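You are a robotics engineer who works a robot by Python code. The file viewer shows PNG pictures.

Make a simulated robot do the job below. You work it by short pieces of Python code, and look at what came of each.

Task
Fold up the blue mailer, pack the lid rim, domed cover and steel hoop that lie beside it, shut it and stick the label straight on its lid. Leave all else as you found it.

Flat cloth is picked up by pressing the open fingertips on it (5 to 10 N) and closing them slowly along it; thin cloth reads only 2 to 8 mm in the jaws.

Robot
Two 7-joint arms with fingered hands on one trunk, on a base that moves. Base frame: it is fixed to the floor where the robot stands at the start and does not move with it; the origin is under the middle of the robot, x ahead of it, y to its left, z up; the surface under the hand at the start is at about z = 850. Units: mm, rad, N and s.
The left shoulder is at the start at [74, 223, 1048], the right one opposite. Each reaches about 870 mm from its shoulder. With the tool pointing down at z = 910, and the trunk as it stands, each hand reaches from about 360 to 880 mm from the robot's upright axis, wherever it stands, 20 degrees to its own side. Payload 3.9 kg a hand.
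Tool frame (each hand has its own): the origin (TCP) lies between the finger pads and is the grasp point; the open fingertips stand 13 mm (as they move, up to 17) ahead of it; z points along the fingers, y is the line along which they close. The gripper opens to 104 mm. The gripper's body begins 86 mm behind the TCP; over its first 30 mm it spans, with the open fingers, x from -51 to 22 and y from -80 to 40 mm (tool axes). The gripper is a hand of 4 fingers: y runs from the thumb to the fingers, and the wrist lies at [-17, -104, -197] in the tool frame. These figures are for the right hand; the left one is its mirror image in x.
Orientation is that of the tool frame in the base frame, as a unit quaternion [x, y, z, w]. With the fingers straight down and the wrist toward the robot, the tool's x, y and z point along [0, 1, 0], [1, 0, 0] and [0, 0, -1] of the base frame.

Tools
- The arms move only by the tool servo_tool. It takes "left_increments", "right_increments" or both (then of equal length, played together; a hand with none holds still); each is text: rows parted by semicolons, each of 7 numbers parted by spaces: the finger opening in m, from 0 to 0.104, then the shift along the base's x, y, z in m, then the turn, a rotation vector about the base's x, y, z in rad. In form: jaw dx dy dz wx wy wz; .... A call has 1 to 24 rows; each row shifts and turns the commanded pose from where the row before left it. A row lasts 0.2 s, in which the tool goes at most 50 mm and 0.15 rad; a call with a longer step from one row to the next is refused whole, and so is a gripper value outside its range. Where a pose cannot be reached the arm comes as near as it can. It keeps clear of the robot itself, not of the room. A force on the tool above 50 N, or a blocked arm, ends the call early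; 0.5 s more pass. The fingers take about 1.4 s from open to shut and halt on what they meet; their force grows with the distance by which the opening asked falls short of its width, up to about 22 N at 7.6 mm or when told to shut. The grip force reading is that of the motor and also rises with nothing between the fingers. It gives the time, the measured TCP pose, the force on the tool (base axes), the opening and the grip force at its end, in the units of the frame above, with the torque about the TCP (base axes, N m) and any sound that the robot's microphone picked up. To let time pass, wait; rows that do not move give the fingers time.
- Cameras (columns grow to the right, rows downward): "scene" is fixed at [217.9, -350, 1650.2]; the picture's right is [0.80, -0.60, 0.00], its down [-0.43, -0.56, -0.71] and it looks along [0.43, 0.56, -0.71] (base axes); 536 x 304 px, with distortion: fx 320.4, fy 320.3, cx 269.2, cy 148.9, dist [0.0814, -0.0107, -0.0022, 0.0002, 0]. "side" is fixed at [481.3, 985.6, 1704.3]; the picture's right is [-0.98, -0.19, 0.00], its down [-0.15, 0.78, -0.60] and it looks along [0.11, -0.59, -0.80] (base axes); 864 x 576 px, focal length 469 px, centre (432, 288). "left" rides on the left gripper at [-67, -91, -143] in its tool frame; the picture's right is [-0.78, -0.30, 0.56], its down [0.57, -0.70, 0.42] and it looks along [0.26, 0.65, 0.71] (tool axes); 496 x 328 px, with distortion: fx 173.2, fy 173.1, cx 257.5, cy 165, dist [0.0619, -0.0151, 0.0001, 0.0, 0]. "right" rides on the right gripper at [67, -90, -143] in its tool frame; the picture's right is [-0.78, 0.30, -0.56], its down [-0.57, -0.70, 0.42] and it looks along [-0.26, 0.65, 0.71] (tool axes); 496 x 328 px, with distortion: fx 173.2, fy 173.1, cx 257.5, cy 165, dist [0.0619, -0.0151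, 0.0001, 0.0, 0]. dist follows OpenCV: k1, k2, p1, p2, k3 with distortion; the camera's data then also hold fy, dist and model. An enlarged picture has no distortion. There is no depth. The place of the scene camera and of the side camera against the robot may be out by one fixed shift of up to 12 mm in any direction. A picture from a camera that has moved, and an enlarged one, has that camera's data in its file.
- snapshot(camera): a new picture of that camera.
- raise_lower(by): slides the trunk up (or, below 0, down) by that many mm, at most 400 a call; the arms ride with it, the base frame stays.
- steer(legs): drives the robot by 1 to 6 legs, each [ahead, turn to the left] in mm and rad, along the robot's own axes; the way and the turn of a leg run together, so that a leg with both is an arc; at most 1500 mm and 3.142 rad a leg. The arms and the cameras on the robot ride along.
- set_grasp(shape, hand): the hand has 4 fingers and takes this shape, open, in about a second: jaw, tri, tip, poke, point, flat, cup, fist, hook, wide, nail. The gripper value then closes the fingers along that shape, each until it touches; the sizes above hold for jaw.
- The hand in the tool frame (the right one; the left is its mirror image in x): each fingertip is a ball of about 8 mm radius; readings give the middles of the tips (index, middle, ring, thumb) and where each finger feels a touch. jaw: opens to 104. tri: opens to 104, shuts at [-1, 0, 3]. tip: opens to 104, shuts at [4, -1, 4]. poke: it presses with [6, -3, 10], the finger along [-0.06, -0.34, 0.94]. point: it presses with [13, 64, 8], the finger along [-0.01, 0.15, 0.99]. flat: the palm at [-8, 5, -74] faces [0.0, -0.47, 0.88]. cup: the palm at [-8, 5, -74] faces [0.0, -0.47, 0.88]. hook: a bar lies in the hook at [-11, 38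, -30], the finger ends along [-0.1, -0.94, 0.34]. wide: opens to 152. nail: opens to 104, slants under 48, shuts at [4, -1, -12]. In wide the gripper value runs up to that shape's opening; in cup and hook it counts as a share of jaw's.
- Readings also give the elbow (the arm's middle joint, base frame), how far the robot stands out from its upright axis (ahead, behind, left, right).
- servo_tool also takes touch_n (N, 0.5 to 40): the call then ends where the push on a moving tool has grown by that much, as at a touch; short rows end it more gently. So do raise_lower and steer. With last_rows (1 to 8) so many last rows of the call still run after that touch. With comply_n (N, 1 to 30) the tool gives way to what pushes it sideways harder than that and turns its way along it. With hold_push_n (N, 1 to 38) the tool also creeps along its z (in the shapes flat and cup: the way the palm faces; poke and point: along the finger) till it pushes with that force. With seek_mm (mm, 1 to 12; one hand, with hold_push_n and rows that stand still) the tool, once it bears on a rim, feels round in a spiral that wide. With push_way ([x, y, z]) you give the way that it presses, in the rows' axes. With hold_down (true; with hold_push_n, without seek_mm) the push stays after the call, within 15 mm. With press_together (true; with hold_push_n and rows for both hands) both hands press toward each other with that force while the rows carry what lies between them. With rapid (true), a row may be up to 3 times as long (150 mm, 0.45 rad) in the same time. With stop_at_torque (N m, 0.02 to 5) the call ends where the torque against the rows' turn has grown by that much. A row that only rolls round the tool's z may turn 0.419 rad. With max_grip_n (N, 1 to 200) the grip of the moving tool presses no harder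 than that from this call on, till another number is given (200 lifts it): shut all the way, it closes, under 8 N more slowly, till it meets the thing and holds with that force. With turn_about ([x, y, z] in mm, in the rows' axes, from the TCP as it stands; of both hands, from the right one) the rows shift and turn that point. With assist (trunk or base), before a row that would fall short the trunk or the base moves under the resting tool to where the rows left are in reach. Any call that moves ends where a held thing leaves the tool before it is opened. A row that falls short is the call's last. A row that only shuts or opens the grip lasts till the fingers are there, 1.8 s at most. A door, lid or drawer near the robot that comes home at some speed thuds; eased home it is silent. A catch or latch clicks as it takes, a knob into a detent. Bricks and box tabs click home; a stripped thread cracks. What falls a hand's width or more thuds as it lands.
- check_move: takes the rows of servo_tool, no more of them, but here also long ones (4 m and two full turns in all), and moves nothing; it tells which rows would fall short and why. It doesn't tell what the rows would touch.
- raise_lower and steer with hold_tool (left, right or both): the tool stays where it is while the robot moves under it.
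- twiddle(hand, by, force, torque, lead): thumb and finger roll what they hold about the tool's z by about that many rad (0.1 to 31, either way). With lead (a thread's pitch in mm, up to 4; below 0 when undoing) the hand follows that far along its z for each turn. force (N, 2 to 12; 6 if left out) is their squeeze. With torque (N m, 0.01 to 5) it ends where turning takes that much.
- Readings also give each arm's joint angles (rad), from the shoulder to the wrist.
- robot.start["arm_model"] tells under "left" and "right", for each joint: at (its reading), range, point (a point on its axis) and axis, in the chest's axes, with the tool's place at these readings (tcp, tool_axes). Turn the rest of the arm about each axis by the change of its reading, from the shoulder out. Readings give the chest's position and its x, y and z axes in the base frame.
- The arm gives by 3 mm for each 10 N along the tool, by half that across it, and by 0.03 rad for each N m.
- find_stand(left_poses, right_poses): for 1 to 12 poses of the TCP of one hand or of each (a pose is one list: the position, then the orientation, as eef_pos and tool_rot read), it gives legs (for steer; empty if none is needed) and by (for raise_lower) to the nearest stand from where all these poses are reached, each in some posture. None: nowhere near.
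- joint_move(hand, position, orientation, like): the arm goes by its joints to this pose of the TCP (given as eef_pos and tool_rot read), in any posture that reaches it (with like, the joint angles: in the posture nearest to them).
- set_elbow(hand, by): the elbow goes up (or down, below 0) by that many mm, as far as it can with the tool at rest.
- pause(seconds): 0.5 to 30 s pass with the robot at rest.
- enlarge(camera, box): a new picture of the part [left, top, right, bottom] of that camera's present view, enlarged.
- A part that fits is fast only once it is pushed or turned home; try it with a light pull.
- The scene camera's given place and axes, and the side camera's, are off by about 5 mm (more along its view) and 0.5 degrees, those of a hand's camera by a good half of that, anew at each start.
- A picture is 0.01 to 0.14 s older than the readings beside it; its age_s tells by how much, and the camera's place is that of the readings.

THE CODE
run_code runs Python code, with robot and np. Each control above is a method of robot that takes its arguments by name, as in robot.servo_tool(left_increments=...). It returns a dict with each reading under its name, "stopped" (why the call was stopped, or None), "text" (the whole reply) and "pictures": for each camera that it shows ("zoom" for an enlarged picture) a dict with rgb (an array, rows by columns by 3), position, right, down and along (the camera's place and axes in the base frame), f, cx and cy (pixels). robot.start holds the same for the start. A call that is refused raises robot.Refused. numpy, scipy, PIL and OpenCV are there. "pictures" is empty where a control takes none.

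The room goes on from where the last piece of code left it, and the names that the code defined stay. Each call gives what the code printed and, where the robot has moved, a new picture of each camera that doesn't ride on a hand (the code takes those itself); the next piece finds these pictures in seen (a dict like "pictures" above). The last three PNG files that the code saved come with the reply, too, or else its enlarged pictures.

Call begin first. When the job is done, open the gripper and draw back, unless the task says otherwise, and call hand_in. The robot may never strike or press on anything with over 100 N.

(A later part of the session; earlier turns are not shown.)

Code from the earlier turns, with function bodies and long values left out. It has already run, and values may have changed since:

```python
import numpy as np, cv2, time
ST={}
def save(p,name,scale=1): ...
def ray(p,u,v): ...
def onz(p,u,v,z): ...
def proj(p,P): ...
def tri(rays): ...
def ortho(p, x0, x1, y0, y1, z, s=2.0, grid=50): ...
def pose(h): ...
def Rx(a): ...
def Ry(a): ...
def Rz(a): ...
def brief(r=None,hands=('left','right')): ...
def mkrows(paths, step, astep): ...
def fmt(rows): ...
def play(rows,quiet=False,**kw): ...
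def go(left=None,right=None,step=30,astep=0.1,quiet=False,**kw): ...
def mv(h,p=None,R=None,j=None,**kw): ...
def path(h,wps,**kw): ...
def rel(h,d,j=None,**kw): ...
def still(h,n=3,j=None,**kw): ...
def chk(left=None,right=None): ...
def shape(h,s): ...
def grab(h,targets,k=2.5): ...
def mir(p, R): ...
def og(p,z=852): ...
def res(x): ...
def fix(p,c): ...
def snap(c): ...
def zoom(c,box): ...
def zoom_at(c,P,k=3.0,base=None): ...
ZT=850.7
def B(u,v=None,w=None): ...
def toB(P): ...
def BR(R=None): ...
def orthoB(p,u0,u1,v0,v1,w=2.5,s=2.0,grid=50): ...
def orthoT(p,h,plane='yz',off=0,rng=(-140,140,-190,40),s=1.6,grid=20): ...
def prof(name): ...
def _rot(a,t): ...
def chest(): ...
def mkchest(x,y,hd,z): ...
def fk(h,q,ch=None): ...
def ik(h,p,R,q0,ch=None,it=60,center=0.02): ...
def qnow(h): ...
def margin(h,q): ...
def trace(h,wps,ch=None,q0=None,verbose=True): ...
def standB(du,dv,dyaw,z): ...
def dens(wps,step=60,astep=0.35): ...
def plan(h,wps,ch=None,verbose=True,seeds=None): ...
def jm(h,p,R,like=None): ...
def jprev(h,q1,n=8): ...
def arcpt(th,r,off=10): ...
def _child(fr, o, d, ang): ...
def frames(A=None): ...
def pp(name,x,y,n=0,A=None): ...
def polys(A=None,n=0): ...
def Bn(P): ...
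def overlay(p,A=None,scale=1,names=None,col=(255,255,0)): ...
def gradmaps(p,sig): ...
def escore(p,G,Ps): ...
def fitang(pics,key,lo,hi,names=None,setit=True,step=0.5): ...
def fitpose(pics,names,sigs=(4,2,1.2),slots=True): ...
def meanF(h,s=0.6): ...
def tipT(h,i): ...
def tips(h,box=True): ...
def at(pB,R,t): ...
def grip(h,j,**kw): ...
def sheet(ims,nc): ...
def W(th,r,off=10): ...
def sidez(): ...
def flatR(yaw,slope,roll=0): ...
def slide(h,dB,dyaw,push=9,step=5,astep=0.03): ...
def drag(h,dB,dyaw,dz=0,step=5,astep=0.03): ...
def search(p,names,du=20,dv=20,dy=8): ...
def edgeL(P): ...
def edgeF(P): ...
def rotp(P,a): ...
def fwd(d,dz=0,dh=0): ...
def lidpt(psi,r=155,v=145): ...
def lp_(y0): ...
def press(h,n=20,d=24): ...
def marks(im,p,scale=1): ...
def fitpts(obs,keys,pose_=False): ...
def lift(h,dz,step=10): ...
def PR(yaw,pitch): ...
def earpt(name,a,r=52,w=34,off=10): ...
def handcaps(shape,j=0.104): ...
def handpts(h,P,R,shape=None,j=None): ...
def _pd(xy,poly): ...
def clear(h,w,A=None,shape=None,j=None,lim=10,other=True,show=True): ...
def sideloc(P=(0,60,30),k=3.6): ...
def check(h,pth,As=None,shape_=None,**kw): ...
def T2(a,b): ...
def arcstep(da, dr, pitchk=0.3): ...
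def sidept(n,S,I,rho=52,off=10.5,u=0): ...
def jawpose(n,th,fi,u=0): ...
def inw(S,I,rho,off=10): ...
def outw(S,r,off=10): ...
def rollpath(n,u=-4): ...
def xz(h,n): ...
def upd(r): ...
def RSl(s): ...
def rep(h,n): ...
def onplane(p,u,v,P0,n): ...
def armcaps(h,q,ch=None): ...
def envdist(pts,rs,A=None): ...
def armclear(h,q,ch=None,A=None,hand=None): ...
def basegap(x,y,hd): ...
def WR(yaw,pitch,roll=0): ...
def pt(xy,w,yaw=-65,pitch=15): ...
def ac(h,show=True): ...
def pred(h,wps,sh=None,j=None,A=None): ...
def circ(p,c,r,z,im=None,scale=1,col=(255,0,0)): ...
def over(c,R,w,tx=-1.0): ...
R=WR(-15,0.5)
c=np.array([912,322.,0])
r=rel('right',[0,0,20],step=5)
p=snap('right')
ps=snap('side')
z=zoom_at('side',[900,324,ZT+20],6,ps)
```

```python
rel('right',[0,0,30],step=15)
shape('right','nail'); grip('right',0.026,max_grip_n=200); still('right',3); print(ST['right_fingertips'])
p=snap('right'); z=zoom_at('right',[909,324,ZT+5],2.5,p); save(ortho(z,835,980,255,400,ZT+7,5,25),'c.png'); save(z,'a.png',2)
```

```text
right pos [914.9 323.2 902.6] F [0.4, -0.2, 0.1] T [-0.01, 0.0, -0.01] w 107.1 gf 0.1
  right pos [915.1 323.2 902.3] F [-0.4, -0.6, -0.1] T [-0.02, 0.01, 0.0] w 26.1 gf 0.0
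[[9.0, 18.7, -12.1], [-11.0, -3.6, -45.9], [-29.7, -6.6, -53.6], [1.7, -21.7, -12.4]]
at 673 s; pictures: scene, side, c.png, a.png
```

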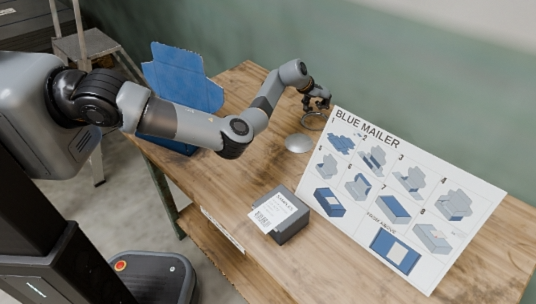

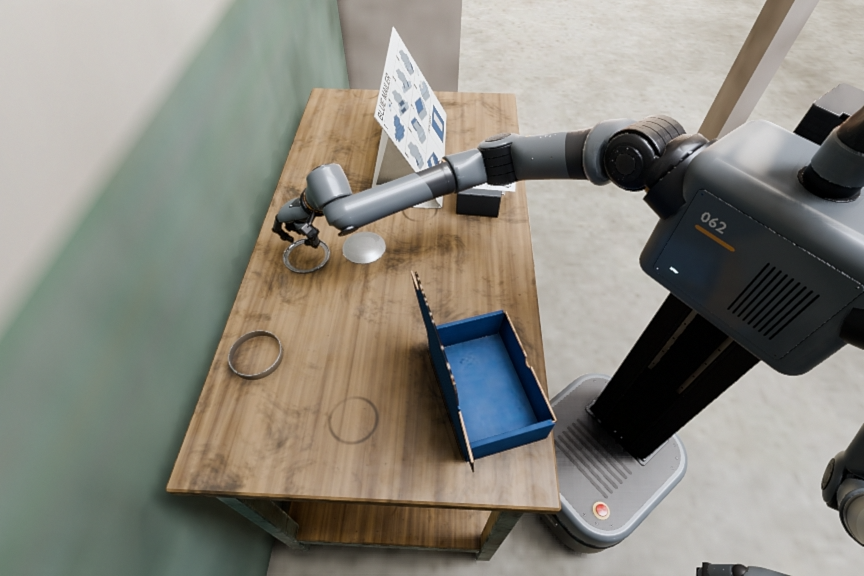

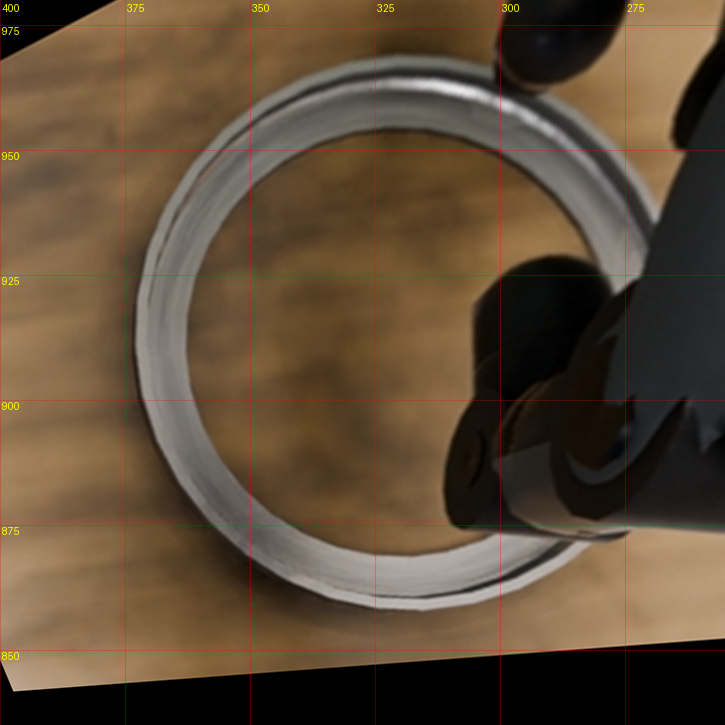

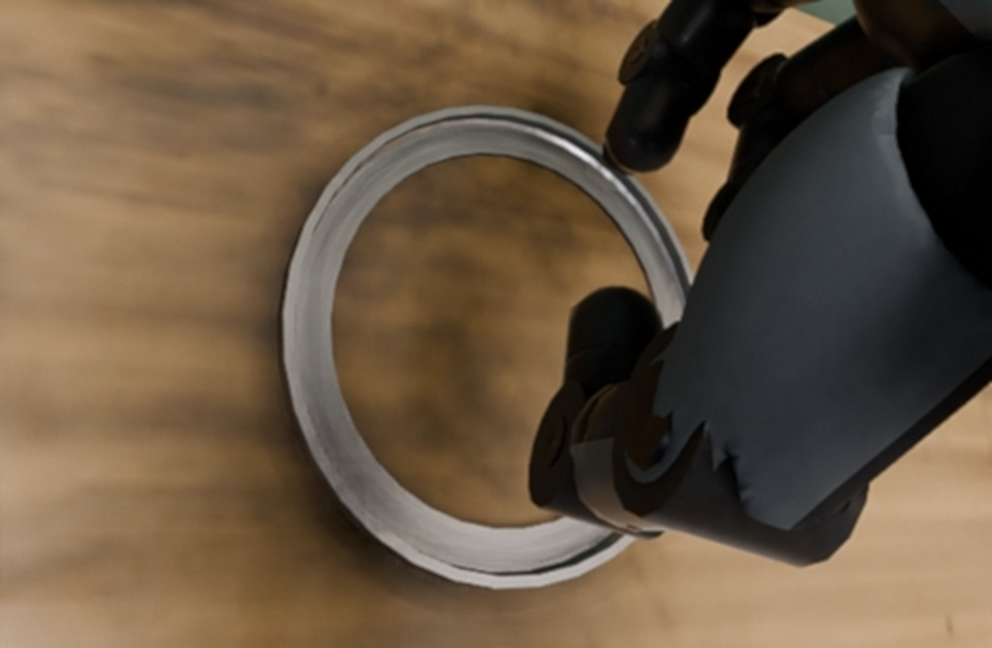

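```python
c=np.array([913.5,318.3,0]); R=WR(-15,0); NM=np.array([5.3,-1.5,-12.2])
def band(c,R,w,rad=48.7,ang=-3): 
    return np.array([c[0]-rad*np.cos(np.radians(ang)),c[1]-rad*np.sin(np.radians(ang)),ZT+w])-R.apply(NM),R
clear('right',band(c,R,8)); pred('right',[band(c,R,8)])
mv('right',*band(c,R,30)); mv('right',*band(c,R,20),step=8); print(pose('right')[0]-band(c,R,20)[0])
r=rel('right',[0,0,-16],step=3,touch_n=3); print(tips('right',False)[:,2]-ZT, r.get('right_touch'))
r=still('right',3,hold_push_n=3); print(tips('right',False)[:,2]-ZT, r.get('right_touch'))
p=snap('right'); z=zoom_at('right',pose('right')[0]+[20,0,0],2.5,p); save(z,'a.png',2)
ps=snap('side'); z=zoom_at('side',[880,324,ZT+20],6,ps); save(z,'b.png',1.2)
```

```text
table/index_tip:-1 table/thumb_tip:1 table/index:3 table/thumb:5 dome/thumb:8 dome/thumb_tip:9
  0 [-0.09, 0.99, 0.0, 1.44, 0.41, -1.09, 1.16] {'card': 144, 'strut': 233, 'disp': 100, 'wall': 266, 'table': 106, 'box': 104, 'h_card': 159, 'h_strut': 239, 'h_wall': 179}
  right pos [864.1 316.4 870.2] F [-0.2, 1.0, -0.1] T [-0.02, -0.02, 0.03] w 26.1 gf 0.1
  right pos [866.7 315.5 857.6] F [-0.1, -1.0, 0.5] T [-0.01, 0.01, 0.0] w 26.1 gf 0.0
[ 1.8  0.2 -0.9]
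STOPPED: stopped in row 6 (right hand): the force on the tool changed by as much as was asked; the commanded pose now lies on the row's line, as far along as the tool got
  * stopped in row 6 (right hand) : the force on the tool changed by as much as was asked; the commanded pose now lies on the row's line, as far along as the tool got
  right pos [865.  315.1 846.5] F [0.3, 0.0, 1.8] T [-0.02, -0.03, -0.01] w 25.7 gf 0.1
[ 7.7 41.8 49.6  8.4] [[10.4, 16.9, -3.7], None, None, None]
  right pos [862.5 315.3 845. ] F [-0.2, -0.3, 2.7] T [0.03, -0.03, -0.03] w 27.1 gf 0.1
[ 5.6 40.2 48.   6.8] [[10.3, 18.4, -5.4], None, None, [6.5, -16.0, -5.3]]
at 678 s; pictures: scene, side, a.png, b.png
```

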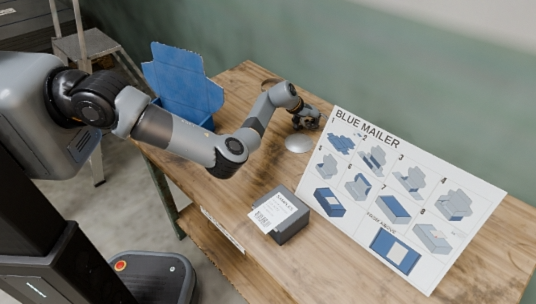

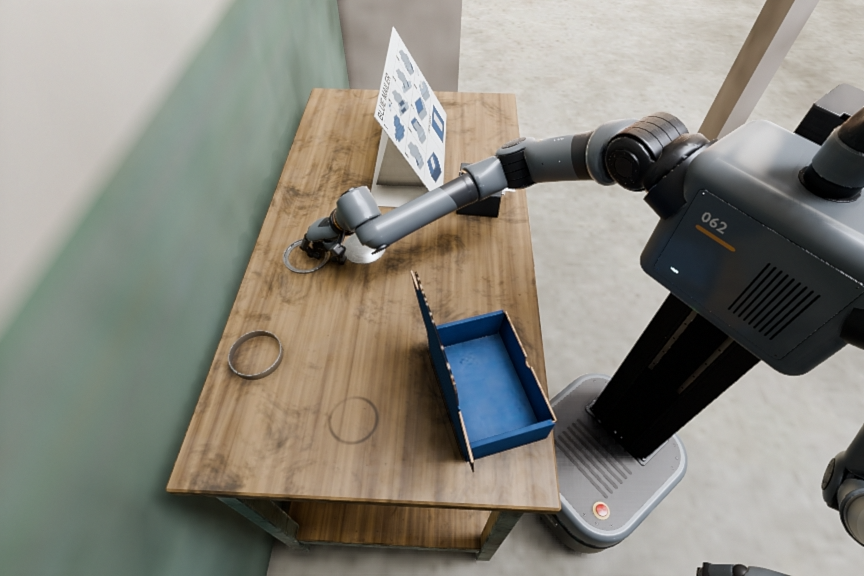

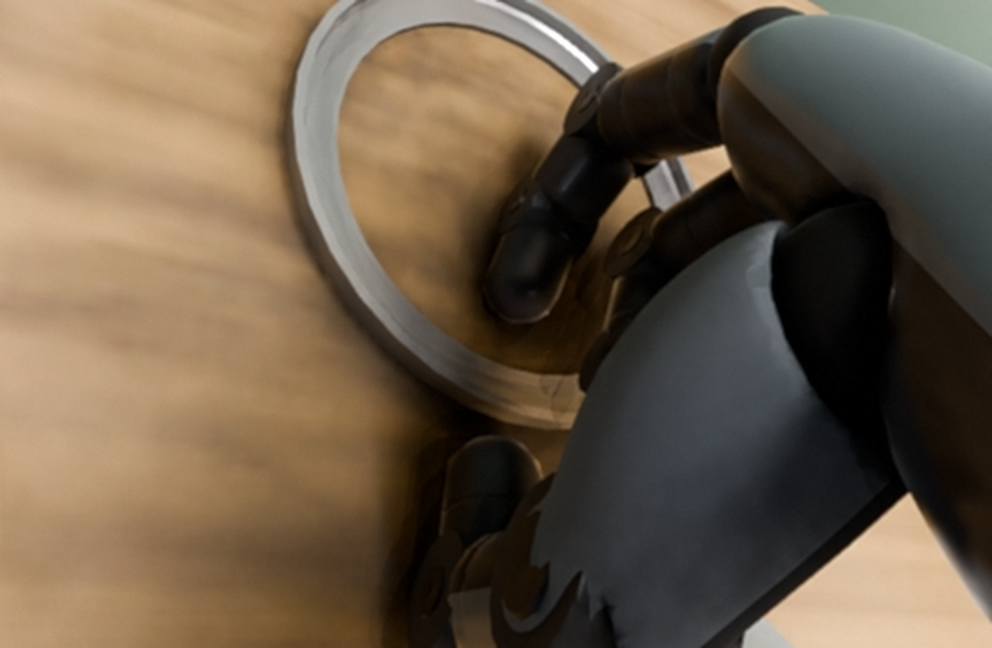

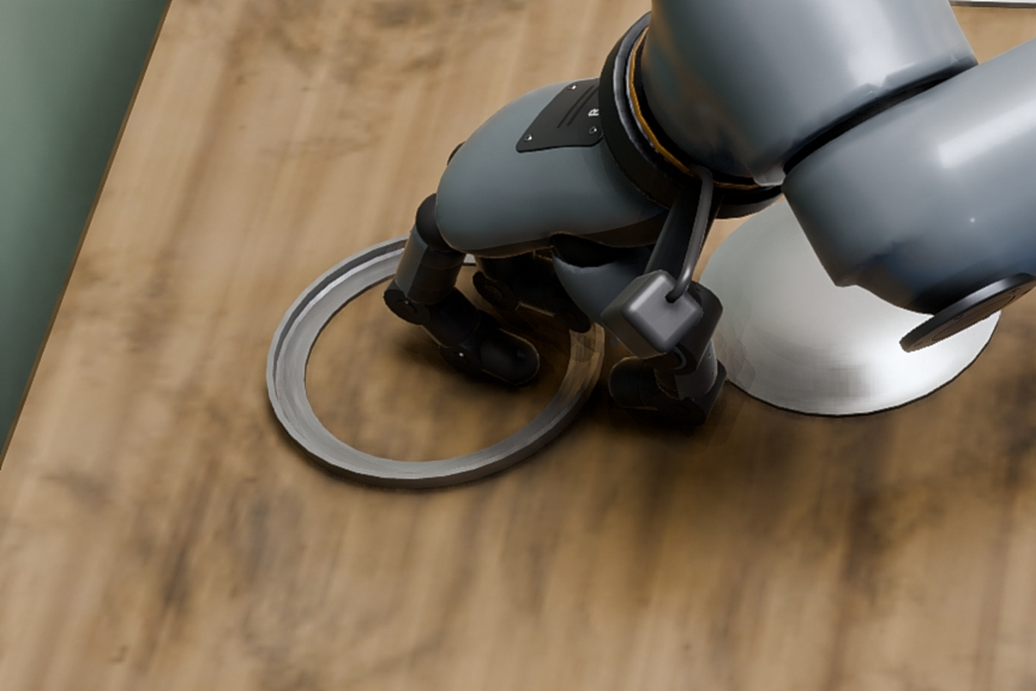

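```python
r=play({'right':[[0,0,0,0,0,0,0]]*4},max_grip_n=8,hold_push_n=3); print(tips('right',False)[:,2]-ZT, r.get('right_touch'),ST['right_fingertips'])
r=rel('right',[0,0,24],step=6); print(r.get('right_touch'),ST['right_fingertips']); print(meanF('right',0.6))
p=snap('right'); z=zoom_at('right',pose('right')[0]+[20,0,0],2.2,p); save(z,'a.png',2)
ps=snap('side'); z=zoom_at('side',[880,324,ZT+20],6,ps); save(z,'b.png',1.2)
```

```text
right pos [864.3 315.2 847. ] F [0.9, -0.6, 3.7] T [0.01, -0.03, 0.01] w 4.9 gf 4.8
[ 6.9 42.2 50.   9.1] [[4.6, 4.4, -4.3], None, None, [2.6, -8.2, -8.8]] [[7.6, 7.9, -10.7], [-11.0, -3.6, -45.9], [-29.7, -6.6, -53.6], [1.0, -14.6, -12.7]]
  right pos [863.7 315.7 868.1] F [0.1, 0.4, 0.2] T [0.02, -0.02, 0.01] w 4.3 gf 8.3
[[3.5, 3.2, -5.1], None, None, [5.0, -7.1, -7.4]] [[8.2, 6.7, -11.6], [-10.6, -3.4, -56.1], [-29.4, -5.5, -62.7], [1.1, -13.2, -14.4]]
(array([-0.1,  0. , -0.1]), [[3.2, 2.9, -5.3], None, None, [1.1, -7.5, -8.4]])
at 681 s; pictures: scene, side, a.png, b.png
```

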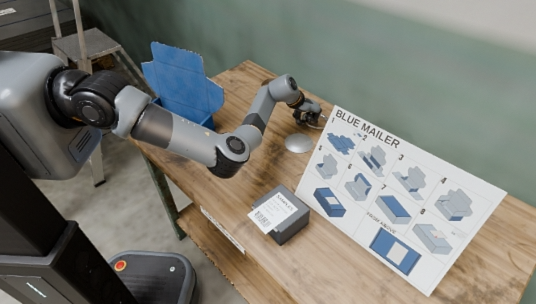

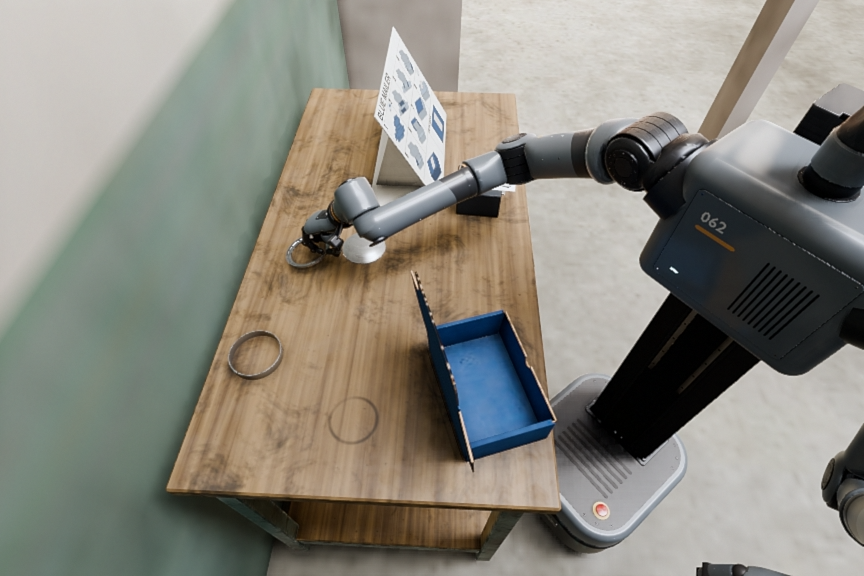

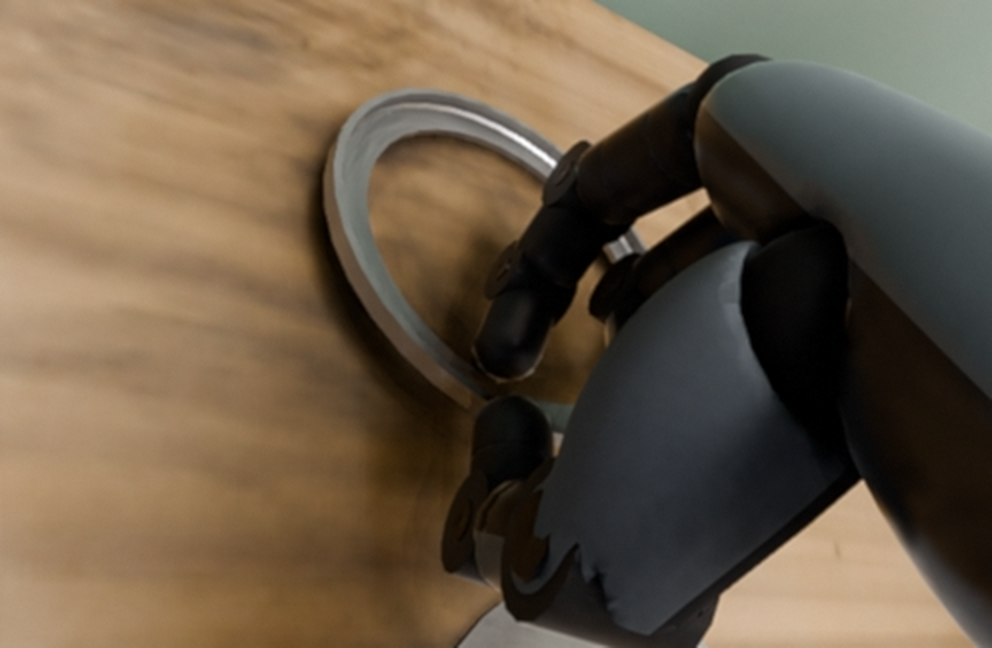

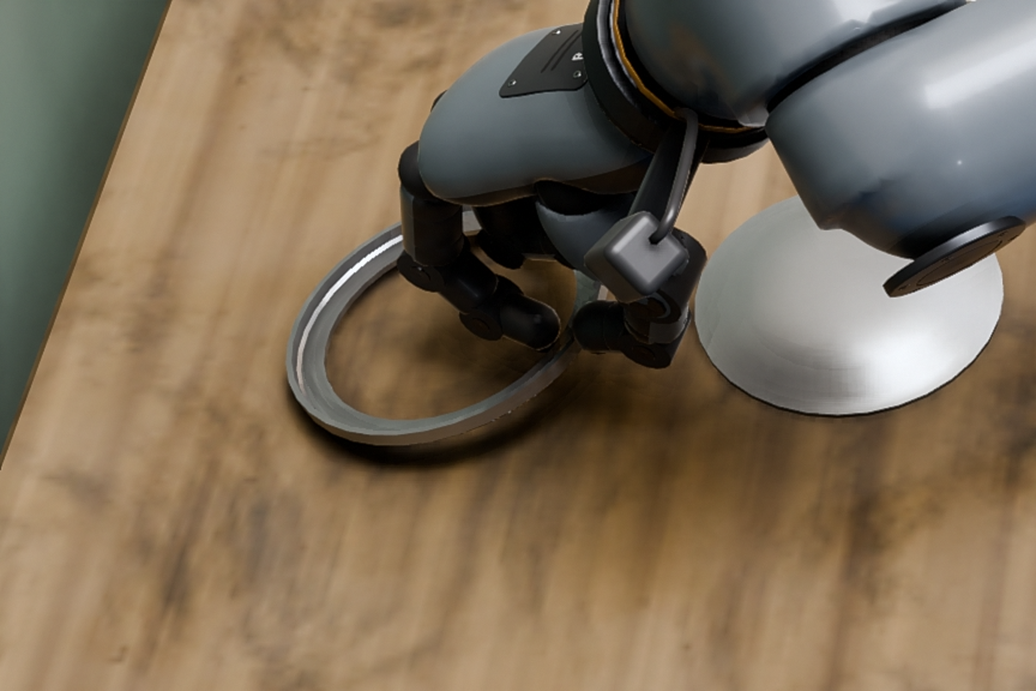

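```python
r=still('right',4,j=0,max_grip_n=14); print(r.get('right_touch'),ST['right_fingertips'])
ims=[]
def look(P,k1=3.2,k2=9):
    p=snap('right'); z=zoom_at('right',P,k1,p); z2=zoom_at('side',P,k2)
    return np.hstack([cv2.resize(z['rgb'],(653,432)),cv2.resize(z2['rgb'],(648,432))])
ims.append(look(pose('right')[0]+[25,0,0],2.6,9))
r=rel('right',[3,0,15],step=5); print(r.get('right_touch'),ST['right_fingertips'])
ims.append(look(pose('right')[0]+[25,0,-5],2.6,9))
save(np.vstack(ims),'a.png')
```

```text
right pos [863.8 315.8 867.9] F [0.0, 0.1, -0.9] T [0.0, -0.01, 0.02] w 3.4 gf 14.6
[[2.9, 1.7, -5.6], None, None, [5.1, -7.2, -7.2]] [[8.2, 6.7, -11.6], [-11.4, -2.3, -56.2], [-29.9, -4.2, -64.7], [1.1, -13.2, -14.4]]
  right pos [866.4 315.9 883.4] F [-0.8, 0.4, -0.4] T [0.02, 0.0, -0.01] w 2.7 gf 13.8
[[2.8, 2.8, -4.0], None, None, [1.5, -7.3, -6.0]] [[8.2, 6.7, -11.6], [-11.4, -2.3, -56.2], [-30.7, -3.7, -65.1], [0.7, -12.1, -14.5]]
at 683 s; pictures: scene, side, a.png
```

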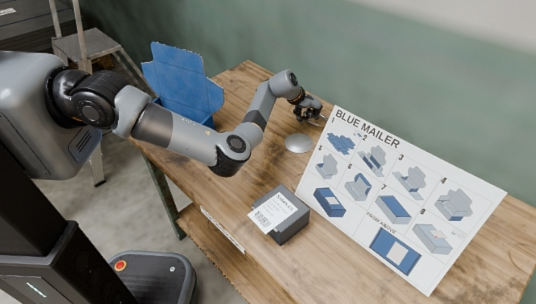

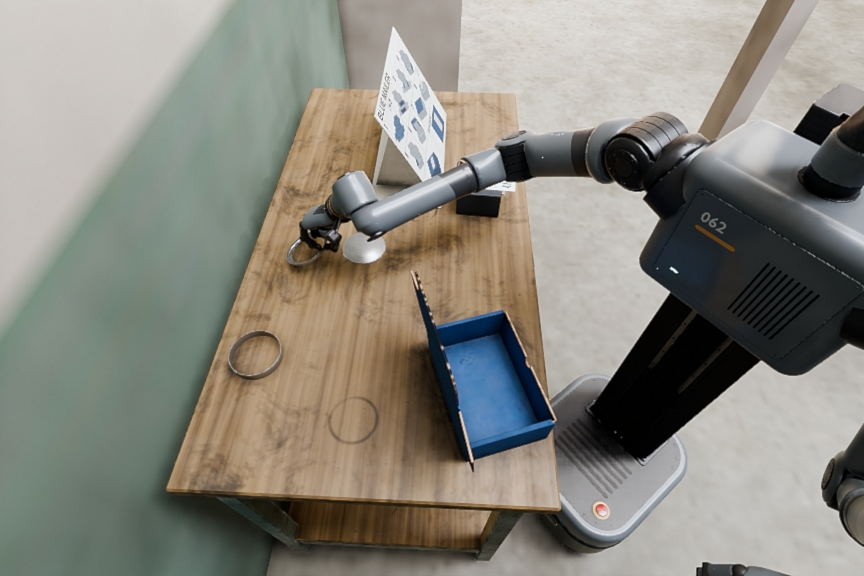

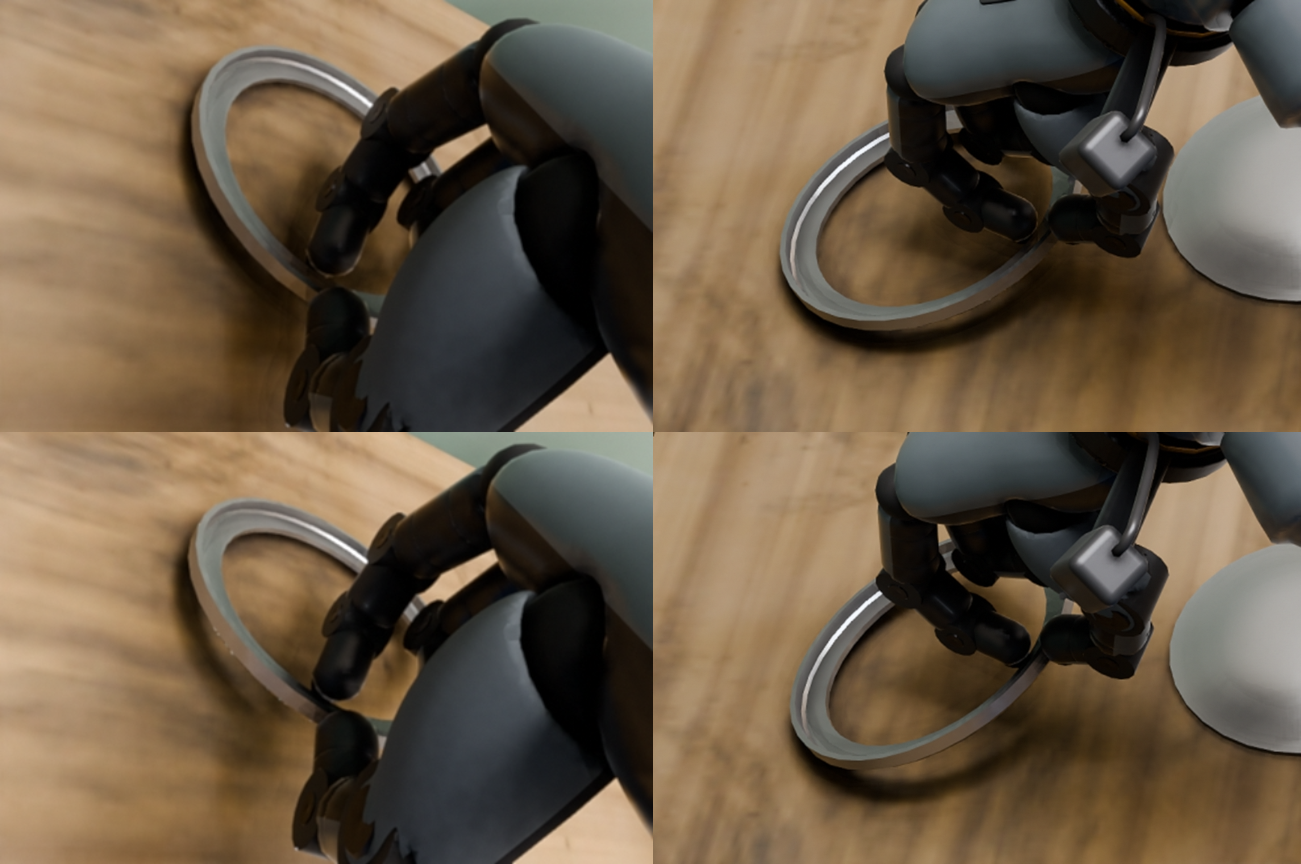

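```python
r=rel('right',[-2,0,-7],step=4,quiet=True)
r=rel('right',[-35,-42,0],step=6); print(r.get('right_touch'),ST['right_fingertips']); ac('right')
ims=[look(pose('right')[0]+[15,0,-15],1.8,6)]
r=rel('right',[-45,-8,0],step=6); print(r.get('right_touch'),ST['right_fingertips']); ac('right')
ims.append(look(pose('right')[0]+[15,0,-15],1.8,6))
save(np.vstack(ims),'a.png')
```

```text
right pos [831.2 272.3 875.5] F [0.1, 0.6, -0.6] T [-0.01, 0.03, 0.02] w 2.3 gf 13.6
[[3.2, 3.1, -4.4], None, None, [2.0, -7.2, -5.5]] [[8.2, 6.7, -11.6], [-11.4, -2.3, -56.2], [-30.7, -3.7, -65.1], [0.0, -11.3, -13.5]]
   right q [-0.32, 0.99, 0.19, 1.65, 0.45, -1.14, 1.12] elbow [417.6, 122.4, 1089.3] {'card': 115, 'strut': 197, 'disp': 101, 'wall': 305, 'table': 137, 'box': 121, 'h_card': 115, 'h_strut': 192, 'h_wall': 228}
  right pos [785.  266.4 876.3] F [0.1, -0.9, -1.2] T [0.0, -0.01, 0.03] w 0.0 gf 14.4
[[2.5, -0.8, -6.4], None, None, [2.7, -3.3, -4.7]] [[7.3, 3.5, -11.4], [-11.4, -2.3, -56.2], [-30.7, -3.7, -65.1], [-0.3, -9.7, -15.0]]
   right q [-0.48, 0.93, 0.26, 1.82, 0.4, -1.17, 1.16] elbow [382.2, 98.7, 1088.5] {'card': 108, 'strut': 196, 'disp': 97, 'wall': 351, 'table': 137, 'box': 118, 'h_card': 114, 'h_strut': 180, 'h_wall': 274}
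at 688 s; pictures: scene, side, a.png
```

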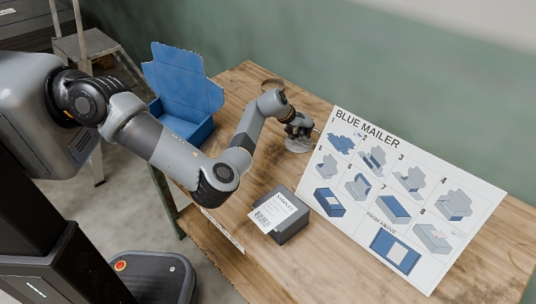

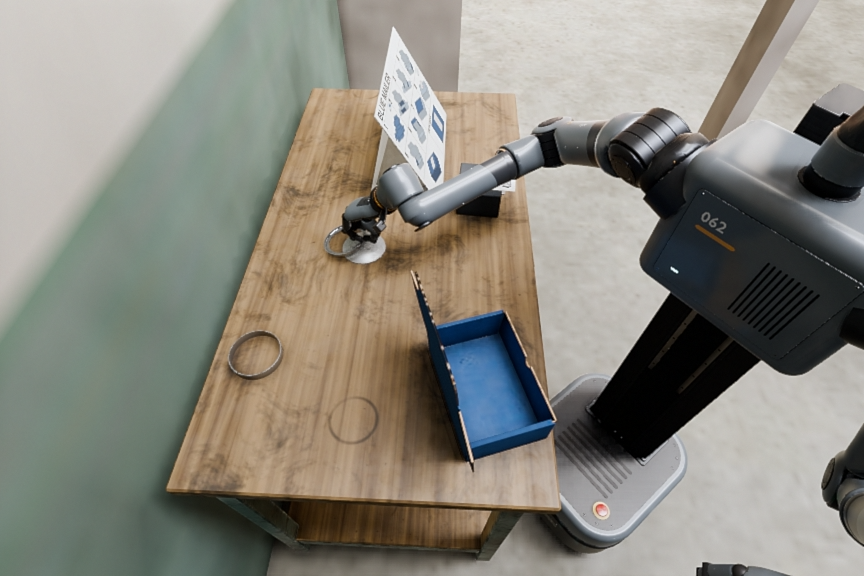

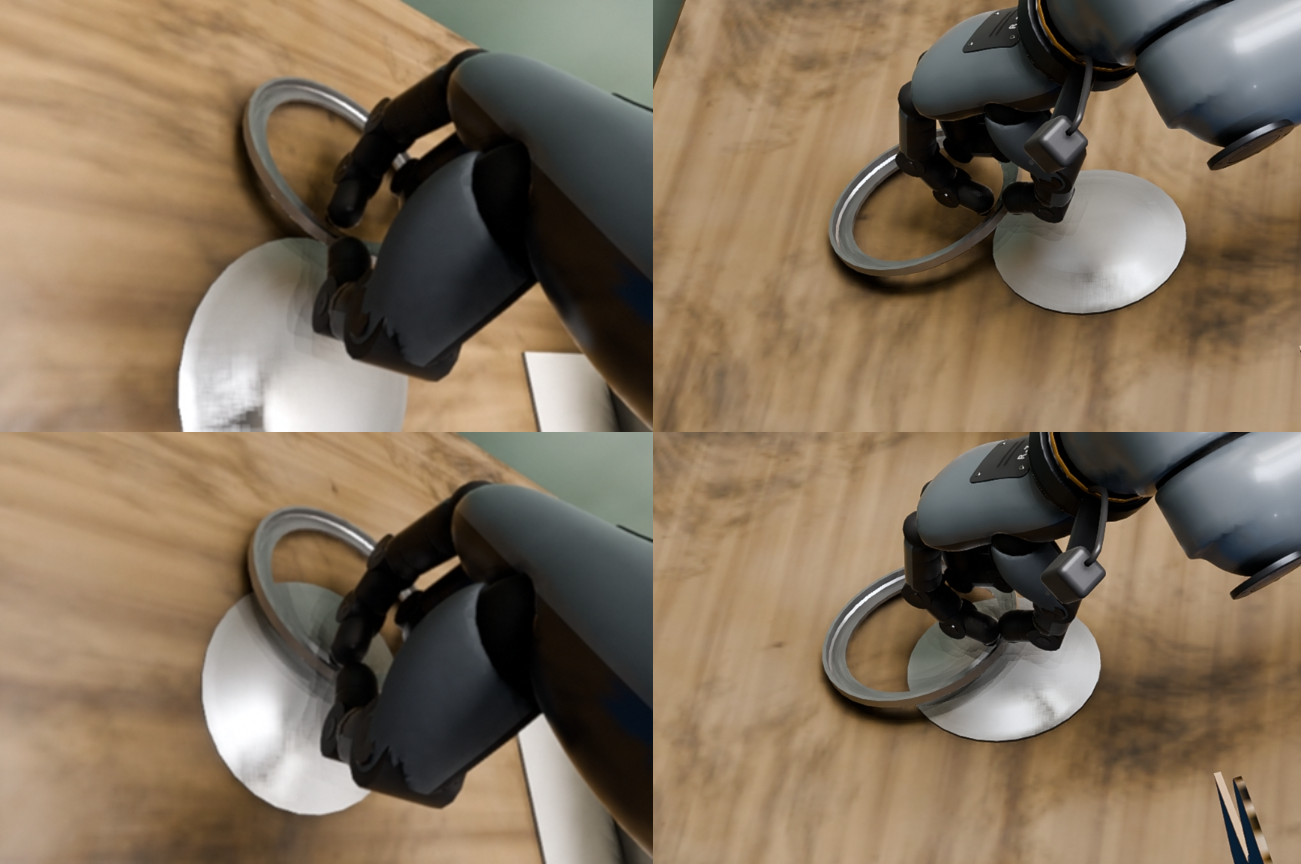

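```python
P=pose('right')[0]
zr=zoom_at('right',[815,270,865],2.2); zs=zoom_at('side',[815,270,865],9); zc=zoom_at('scene',[815,270,865],6)
save(zr,'a.png',2.4); save(zs,'b.png',1.4); save(zc,'c.png',2)
```

```text
at 688 s; pictures: a.png, b.png, c.png
```

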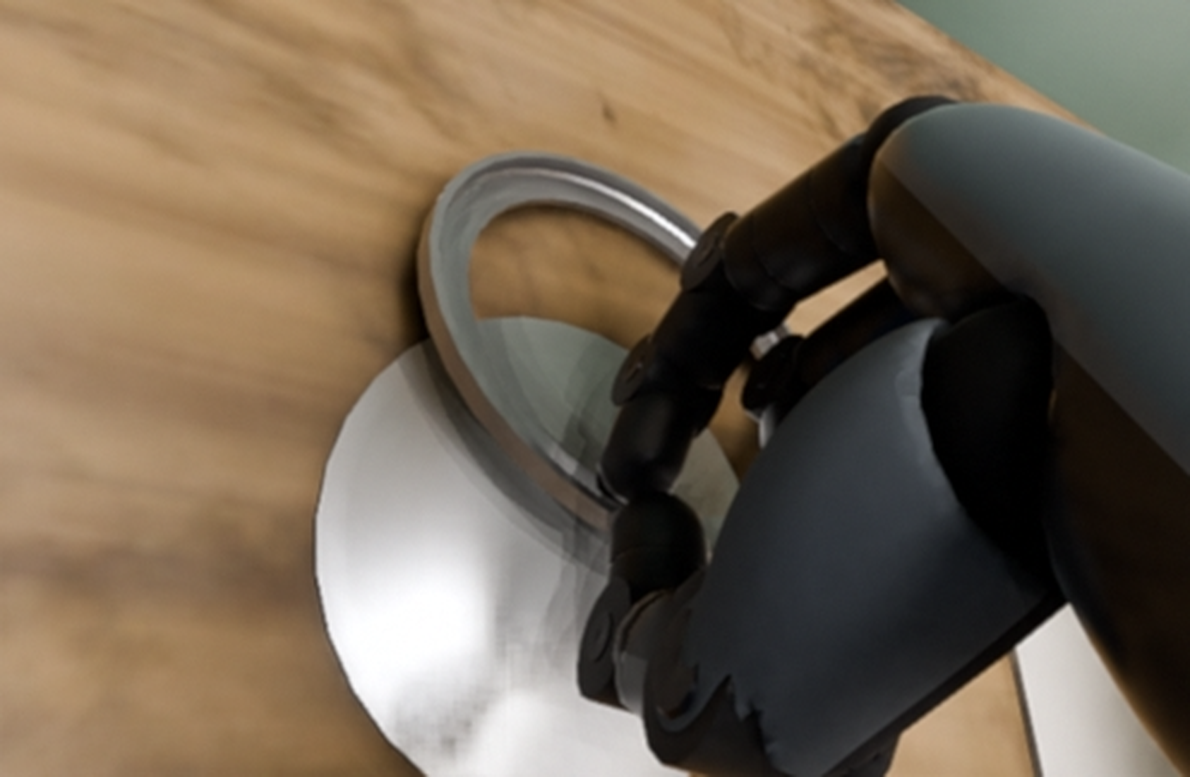

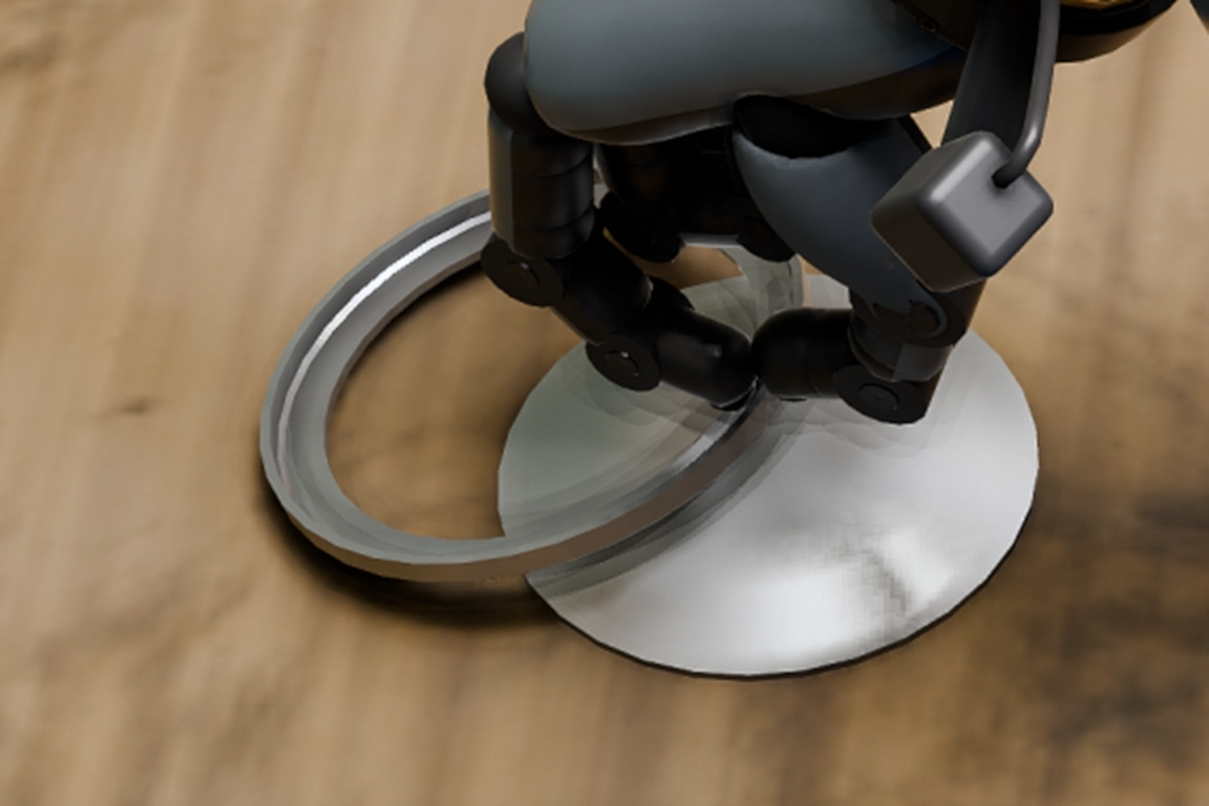

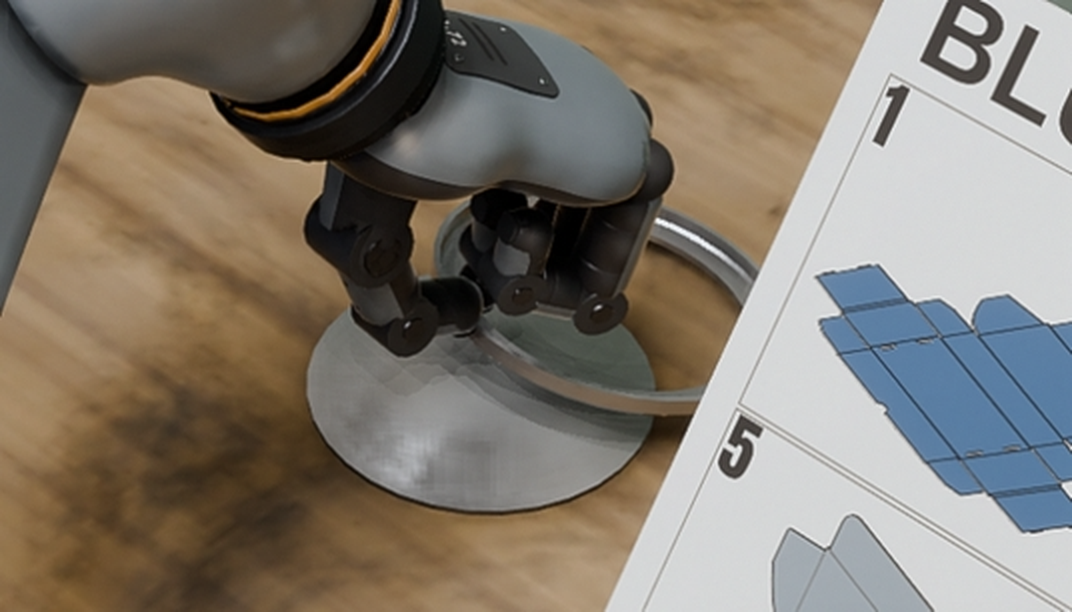

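```python
r=rel('right',[-44,-1,0],step=6); print(r.get('right_touch'),ST['right_fingertips']); ac('right')
ims=[look(np.array([785,268,865]),1.8,8)]
r=rel('right',[-4,0,-12],step=4,touch_n=2); print(r.get('right_touch'),ST['right_fingertips']); ac('right')
ims.append(look(np.array([785,268,865]),1.8,8))
save(np.vstack(ims),'a.png')
```

```text
right pos [741.  264.5 876.4] F [-0.3, -0.1, -0.1] T [0.01, 0.02, 0.0] w 0.0 gf 13.7
[[1.9, -0.5, -6.0], None, None, [2.0, -4.0, -4.8]] [[7.3, 3.5, -11.4], [-11.4, -2.3, -56.2], [-30.7, -3.7, -65.1], [-0.3, -9.7, -15.0]]
   right q [-0.61, 0.88, 0.3, 1.98, 0.35, -1.2, 1.21] elbow [344.9, 81.8, 1091.0] {'card': 116, 'strut': 209, 'disp': 95, 'wall': 396, 'table': 137, 'box': 123, 'h_card': 115, 'h_strut': 178, 'h_wall': 318}
  right pos [736.5 266.7 865. ] F [0.8, 0.8, -0.7] T [0.0, 0.01, 0.03] w 0.0 gf 13.9
[[1.4, -1.5, -5.3], None, None, [1.4, -3.5, -4.0]] [[6.7, 2.6, -12.0], [-11.4, -2.3, -56.2], [-30.7, -3.7, -65.1], [-0.6, -8.9, -12.6]]
   right q [-0.61, 0.86, 0.27, 1.98, 0.32, -1.18, 1.22] elbow [345.3, 81.5, 1086.3] {'card': 118, 'strut': 211, 'disp': 89, 'wall': 400, 'table': 126, 'box': 121, 'h_card': 119, 'h_strut': 181, 'h_wall': 322}
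at 691 s; pictures: scene, side, a.png
```

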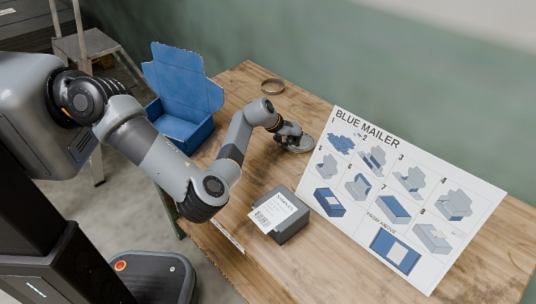

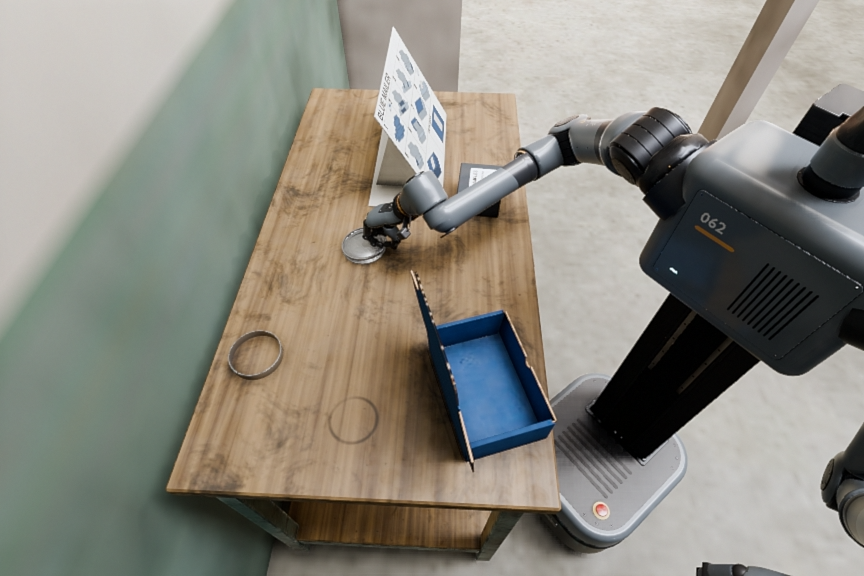

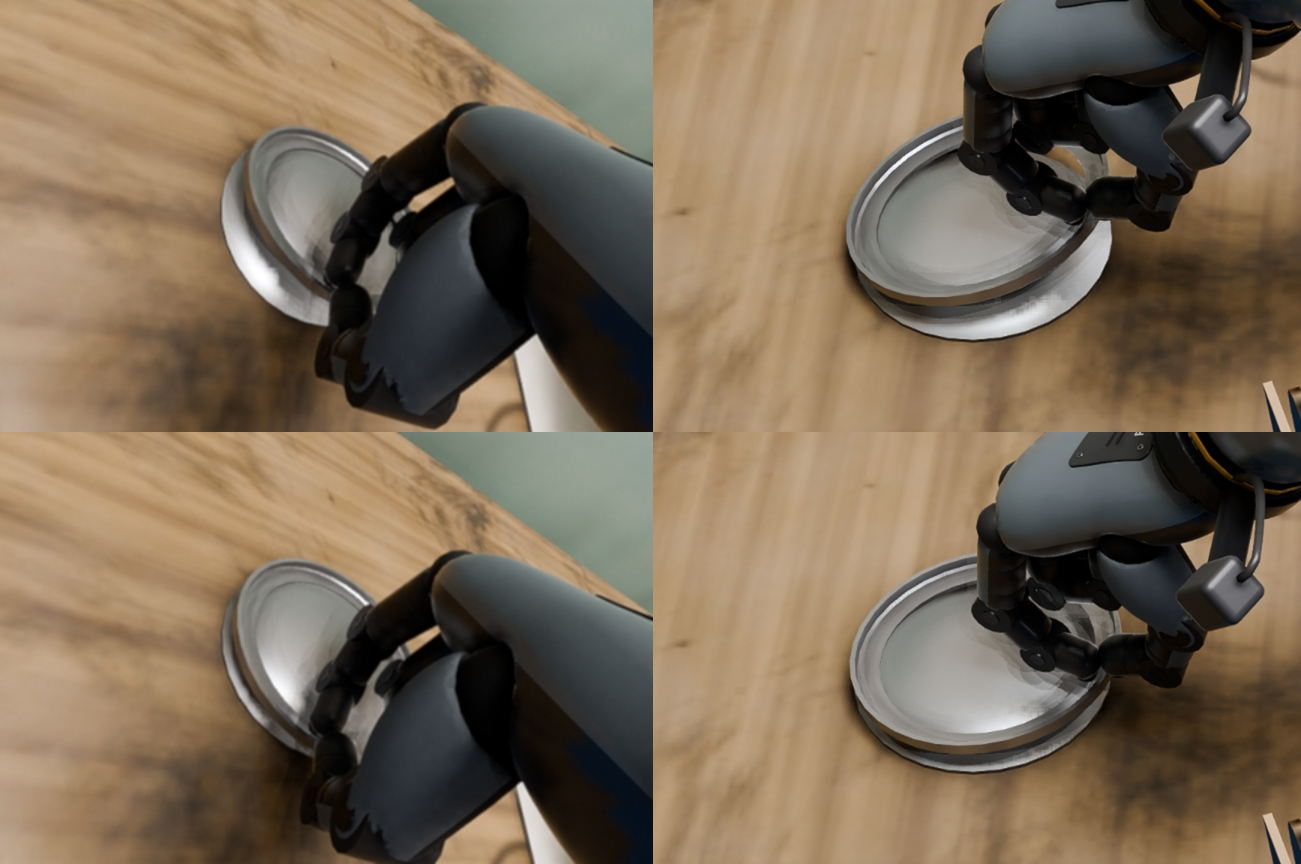

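```python
still('right',3,j=0.012,max_grip_n=200); rel('right',[0,0,50],step=12)
mv('right',np.array([775,275,ZT+70]),WR(-15,0)); shape('right','wide'); grip('right',0.122)
zr=zoom_at('right',[787,267,862],3); zs=zoom_at('side',[787,267,862],9); zc=zoom_at('scene',[787,267,862],6)
save(sheet([ortho(z_,715,860,195,340,ZT+14,3,25) for z_ in (zr,zs,zc)],3),'a.png'); save(zs,'b.png',1.3); save(zc,'c.png',2)
```

```text
right pos [736.5 266.7 864.9] F [-0.1, 0.3, 0.1] T [-0.03, -0.01, -0.05] w 12.0 gf 0.0
  right pos [737.4 266.2 915.1] F [0.6, 0.3, 0.5] T [0.0, -0.01, -0.02] w 12.0 gf 0.0
  right pos [777.6 273.8 920.1] F [0.5, -0.1, 0.1] T [0.03, -0.01, 0.0] w 12.0 gf 0.1
at 698 s; pictures: scene, side, a.png, b.png, c.png
```

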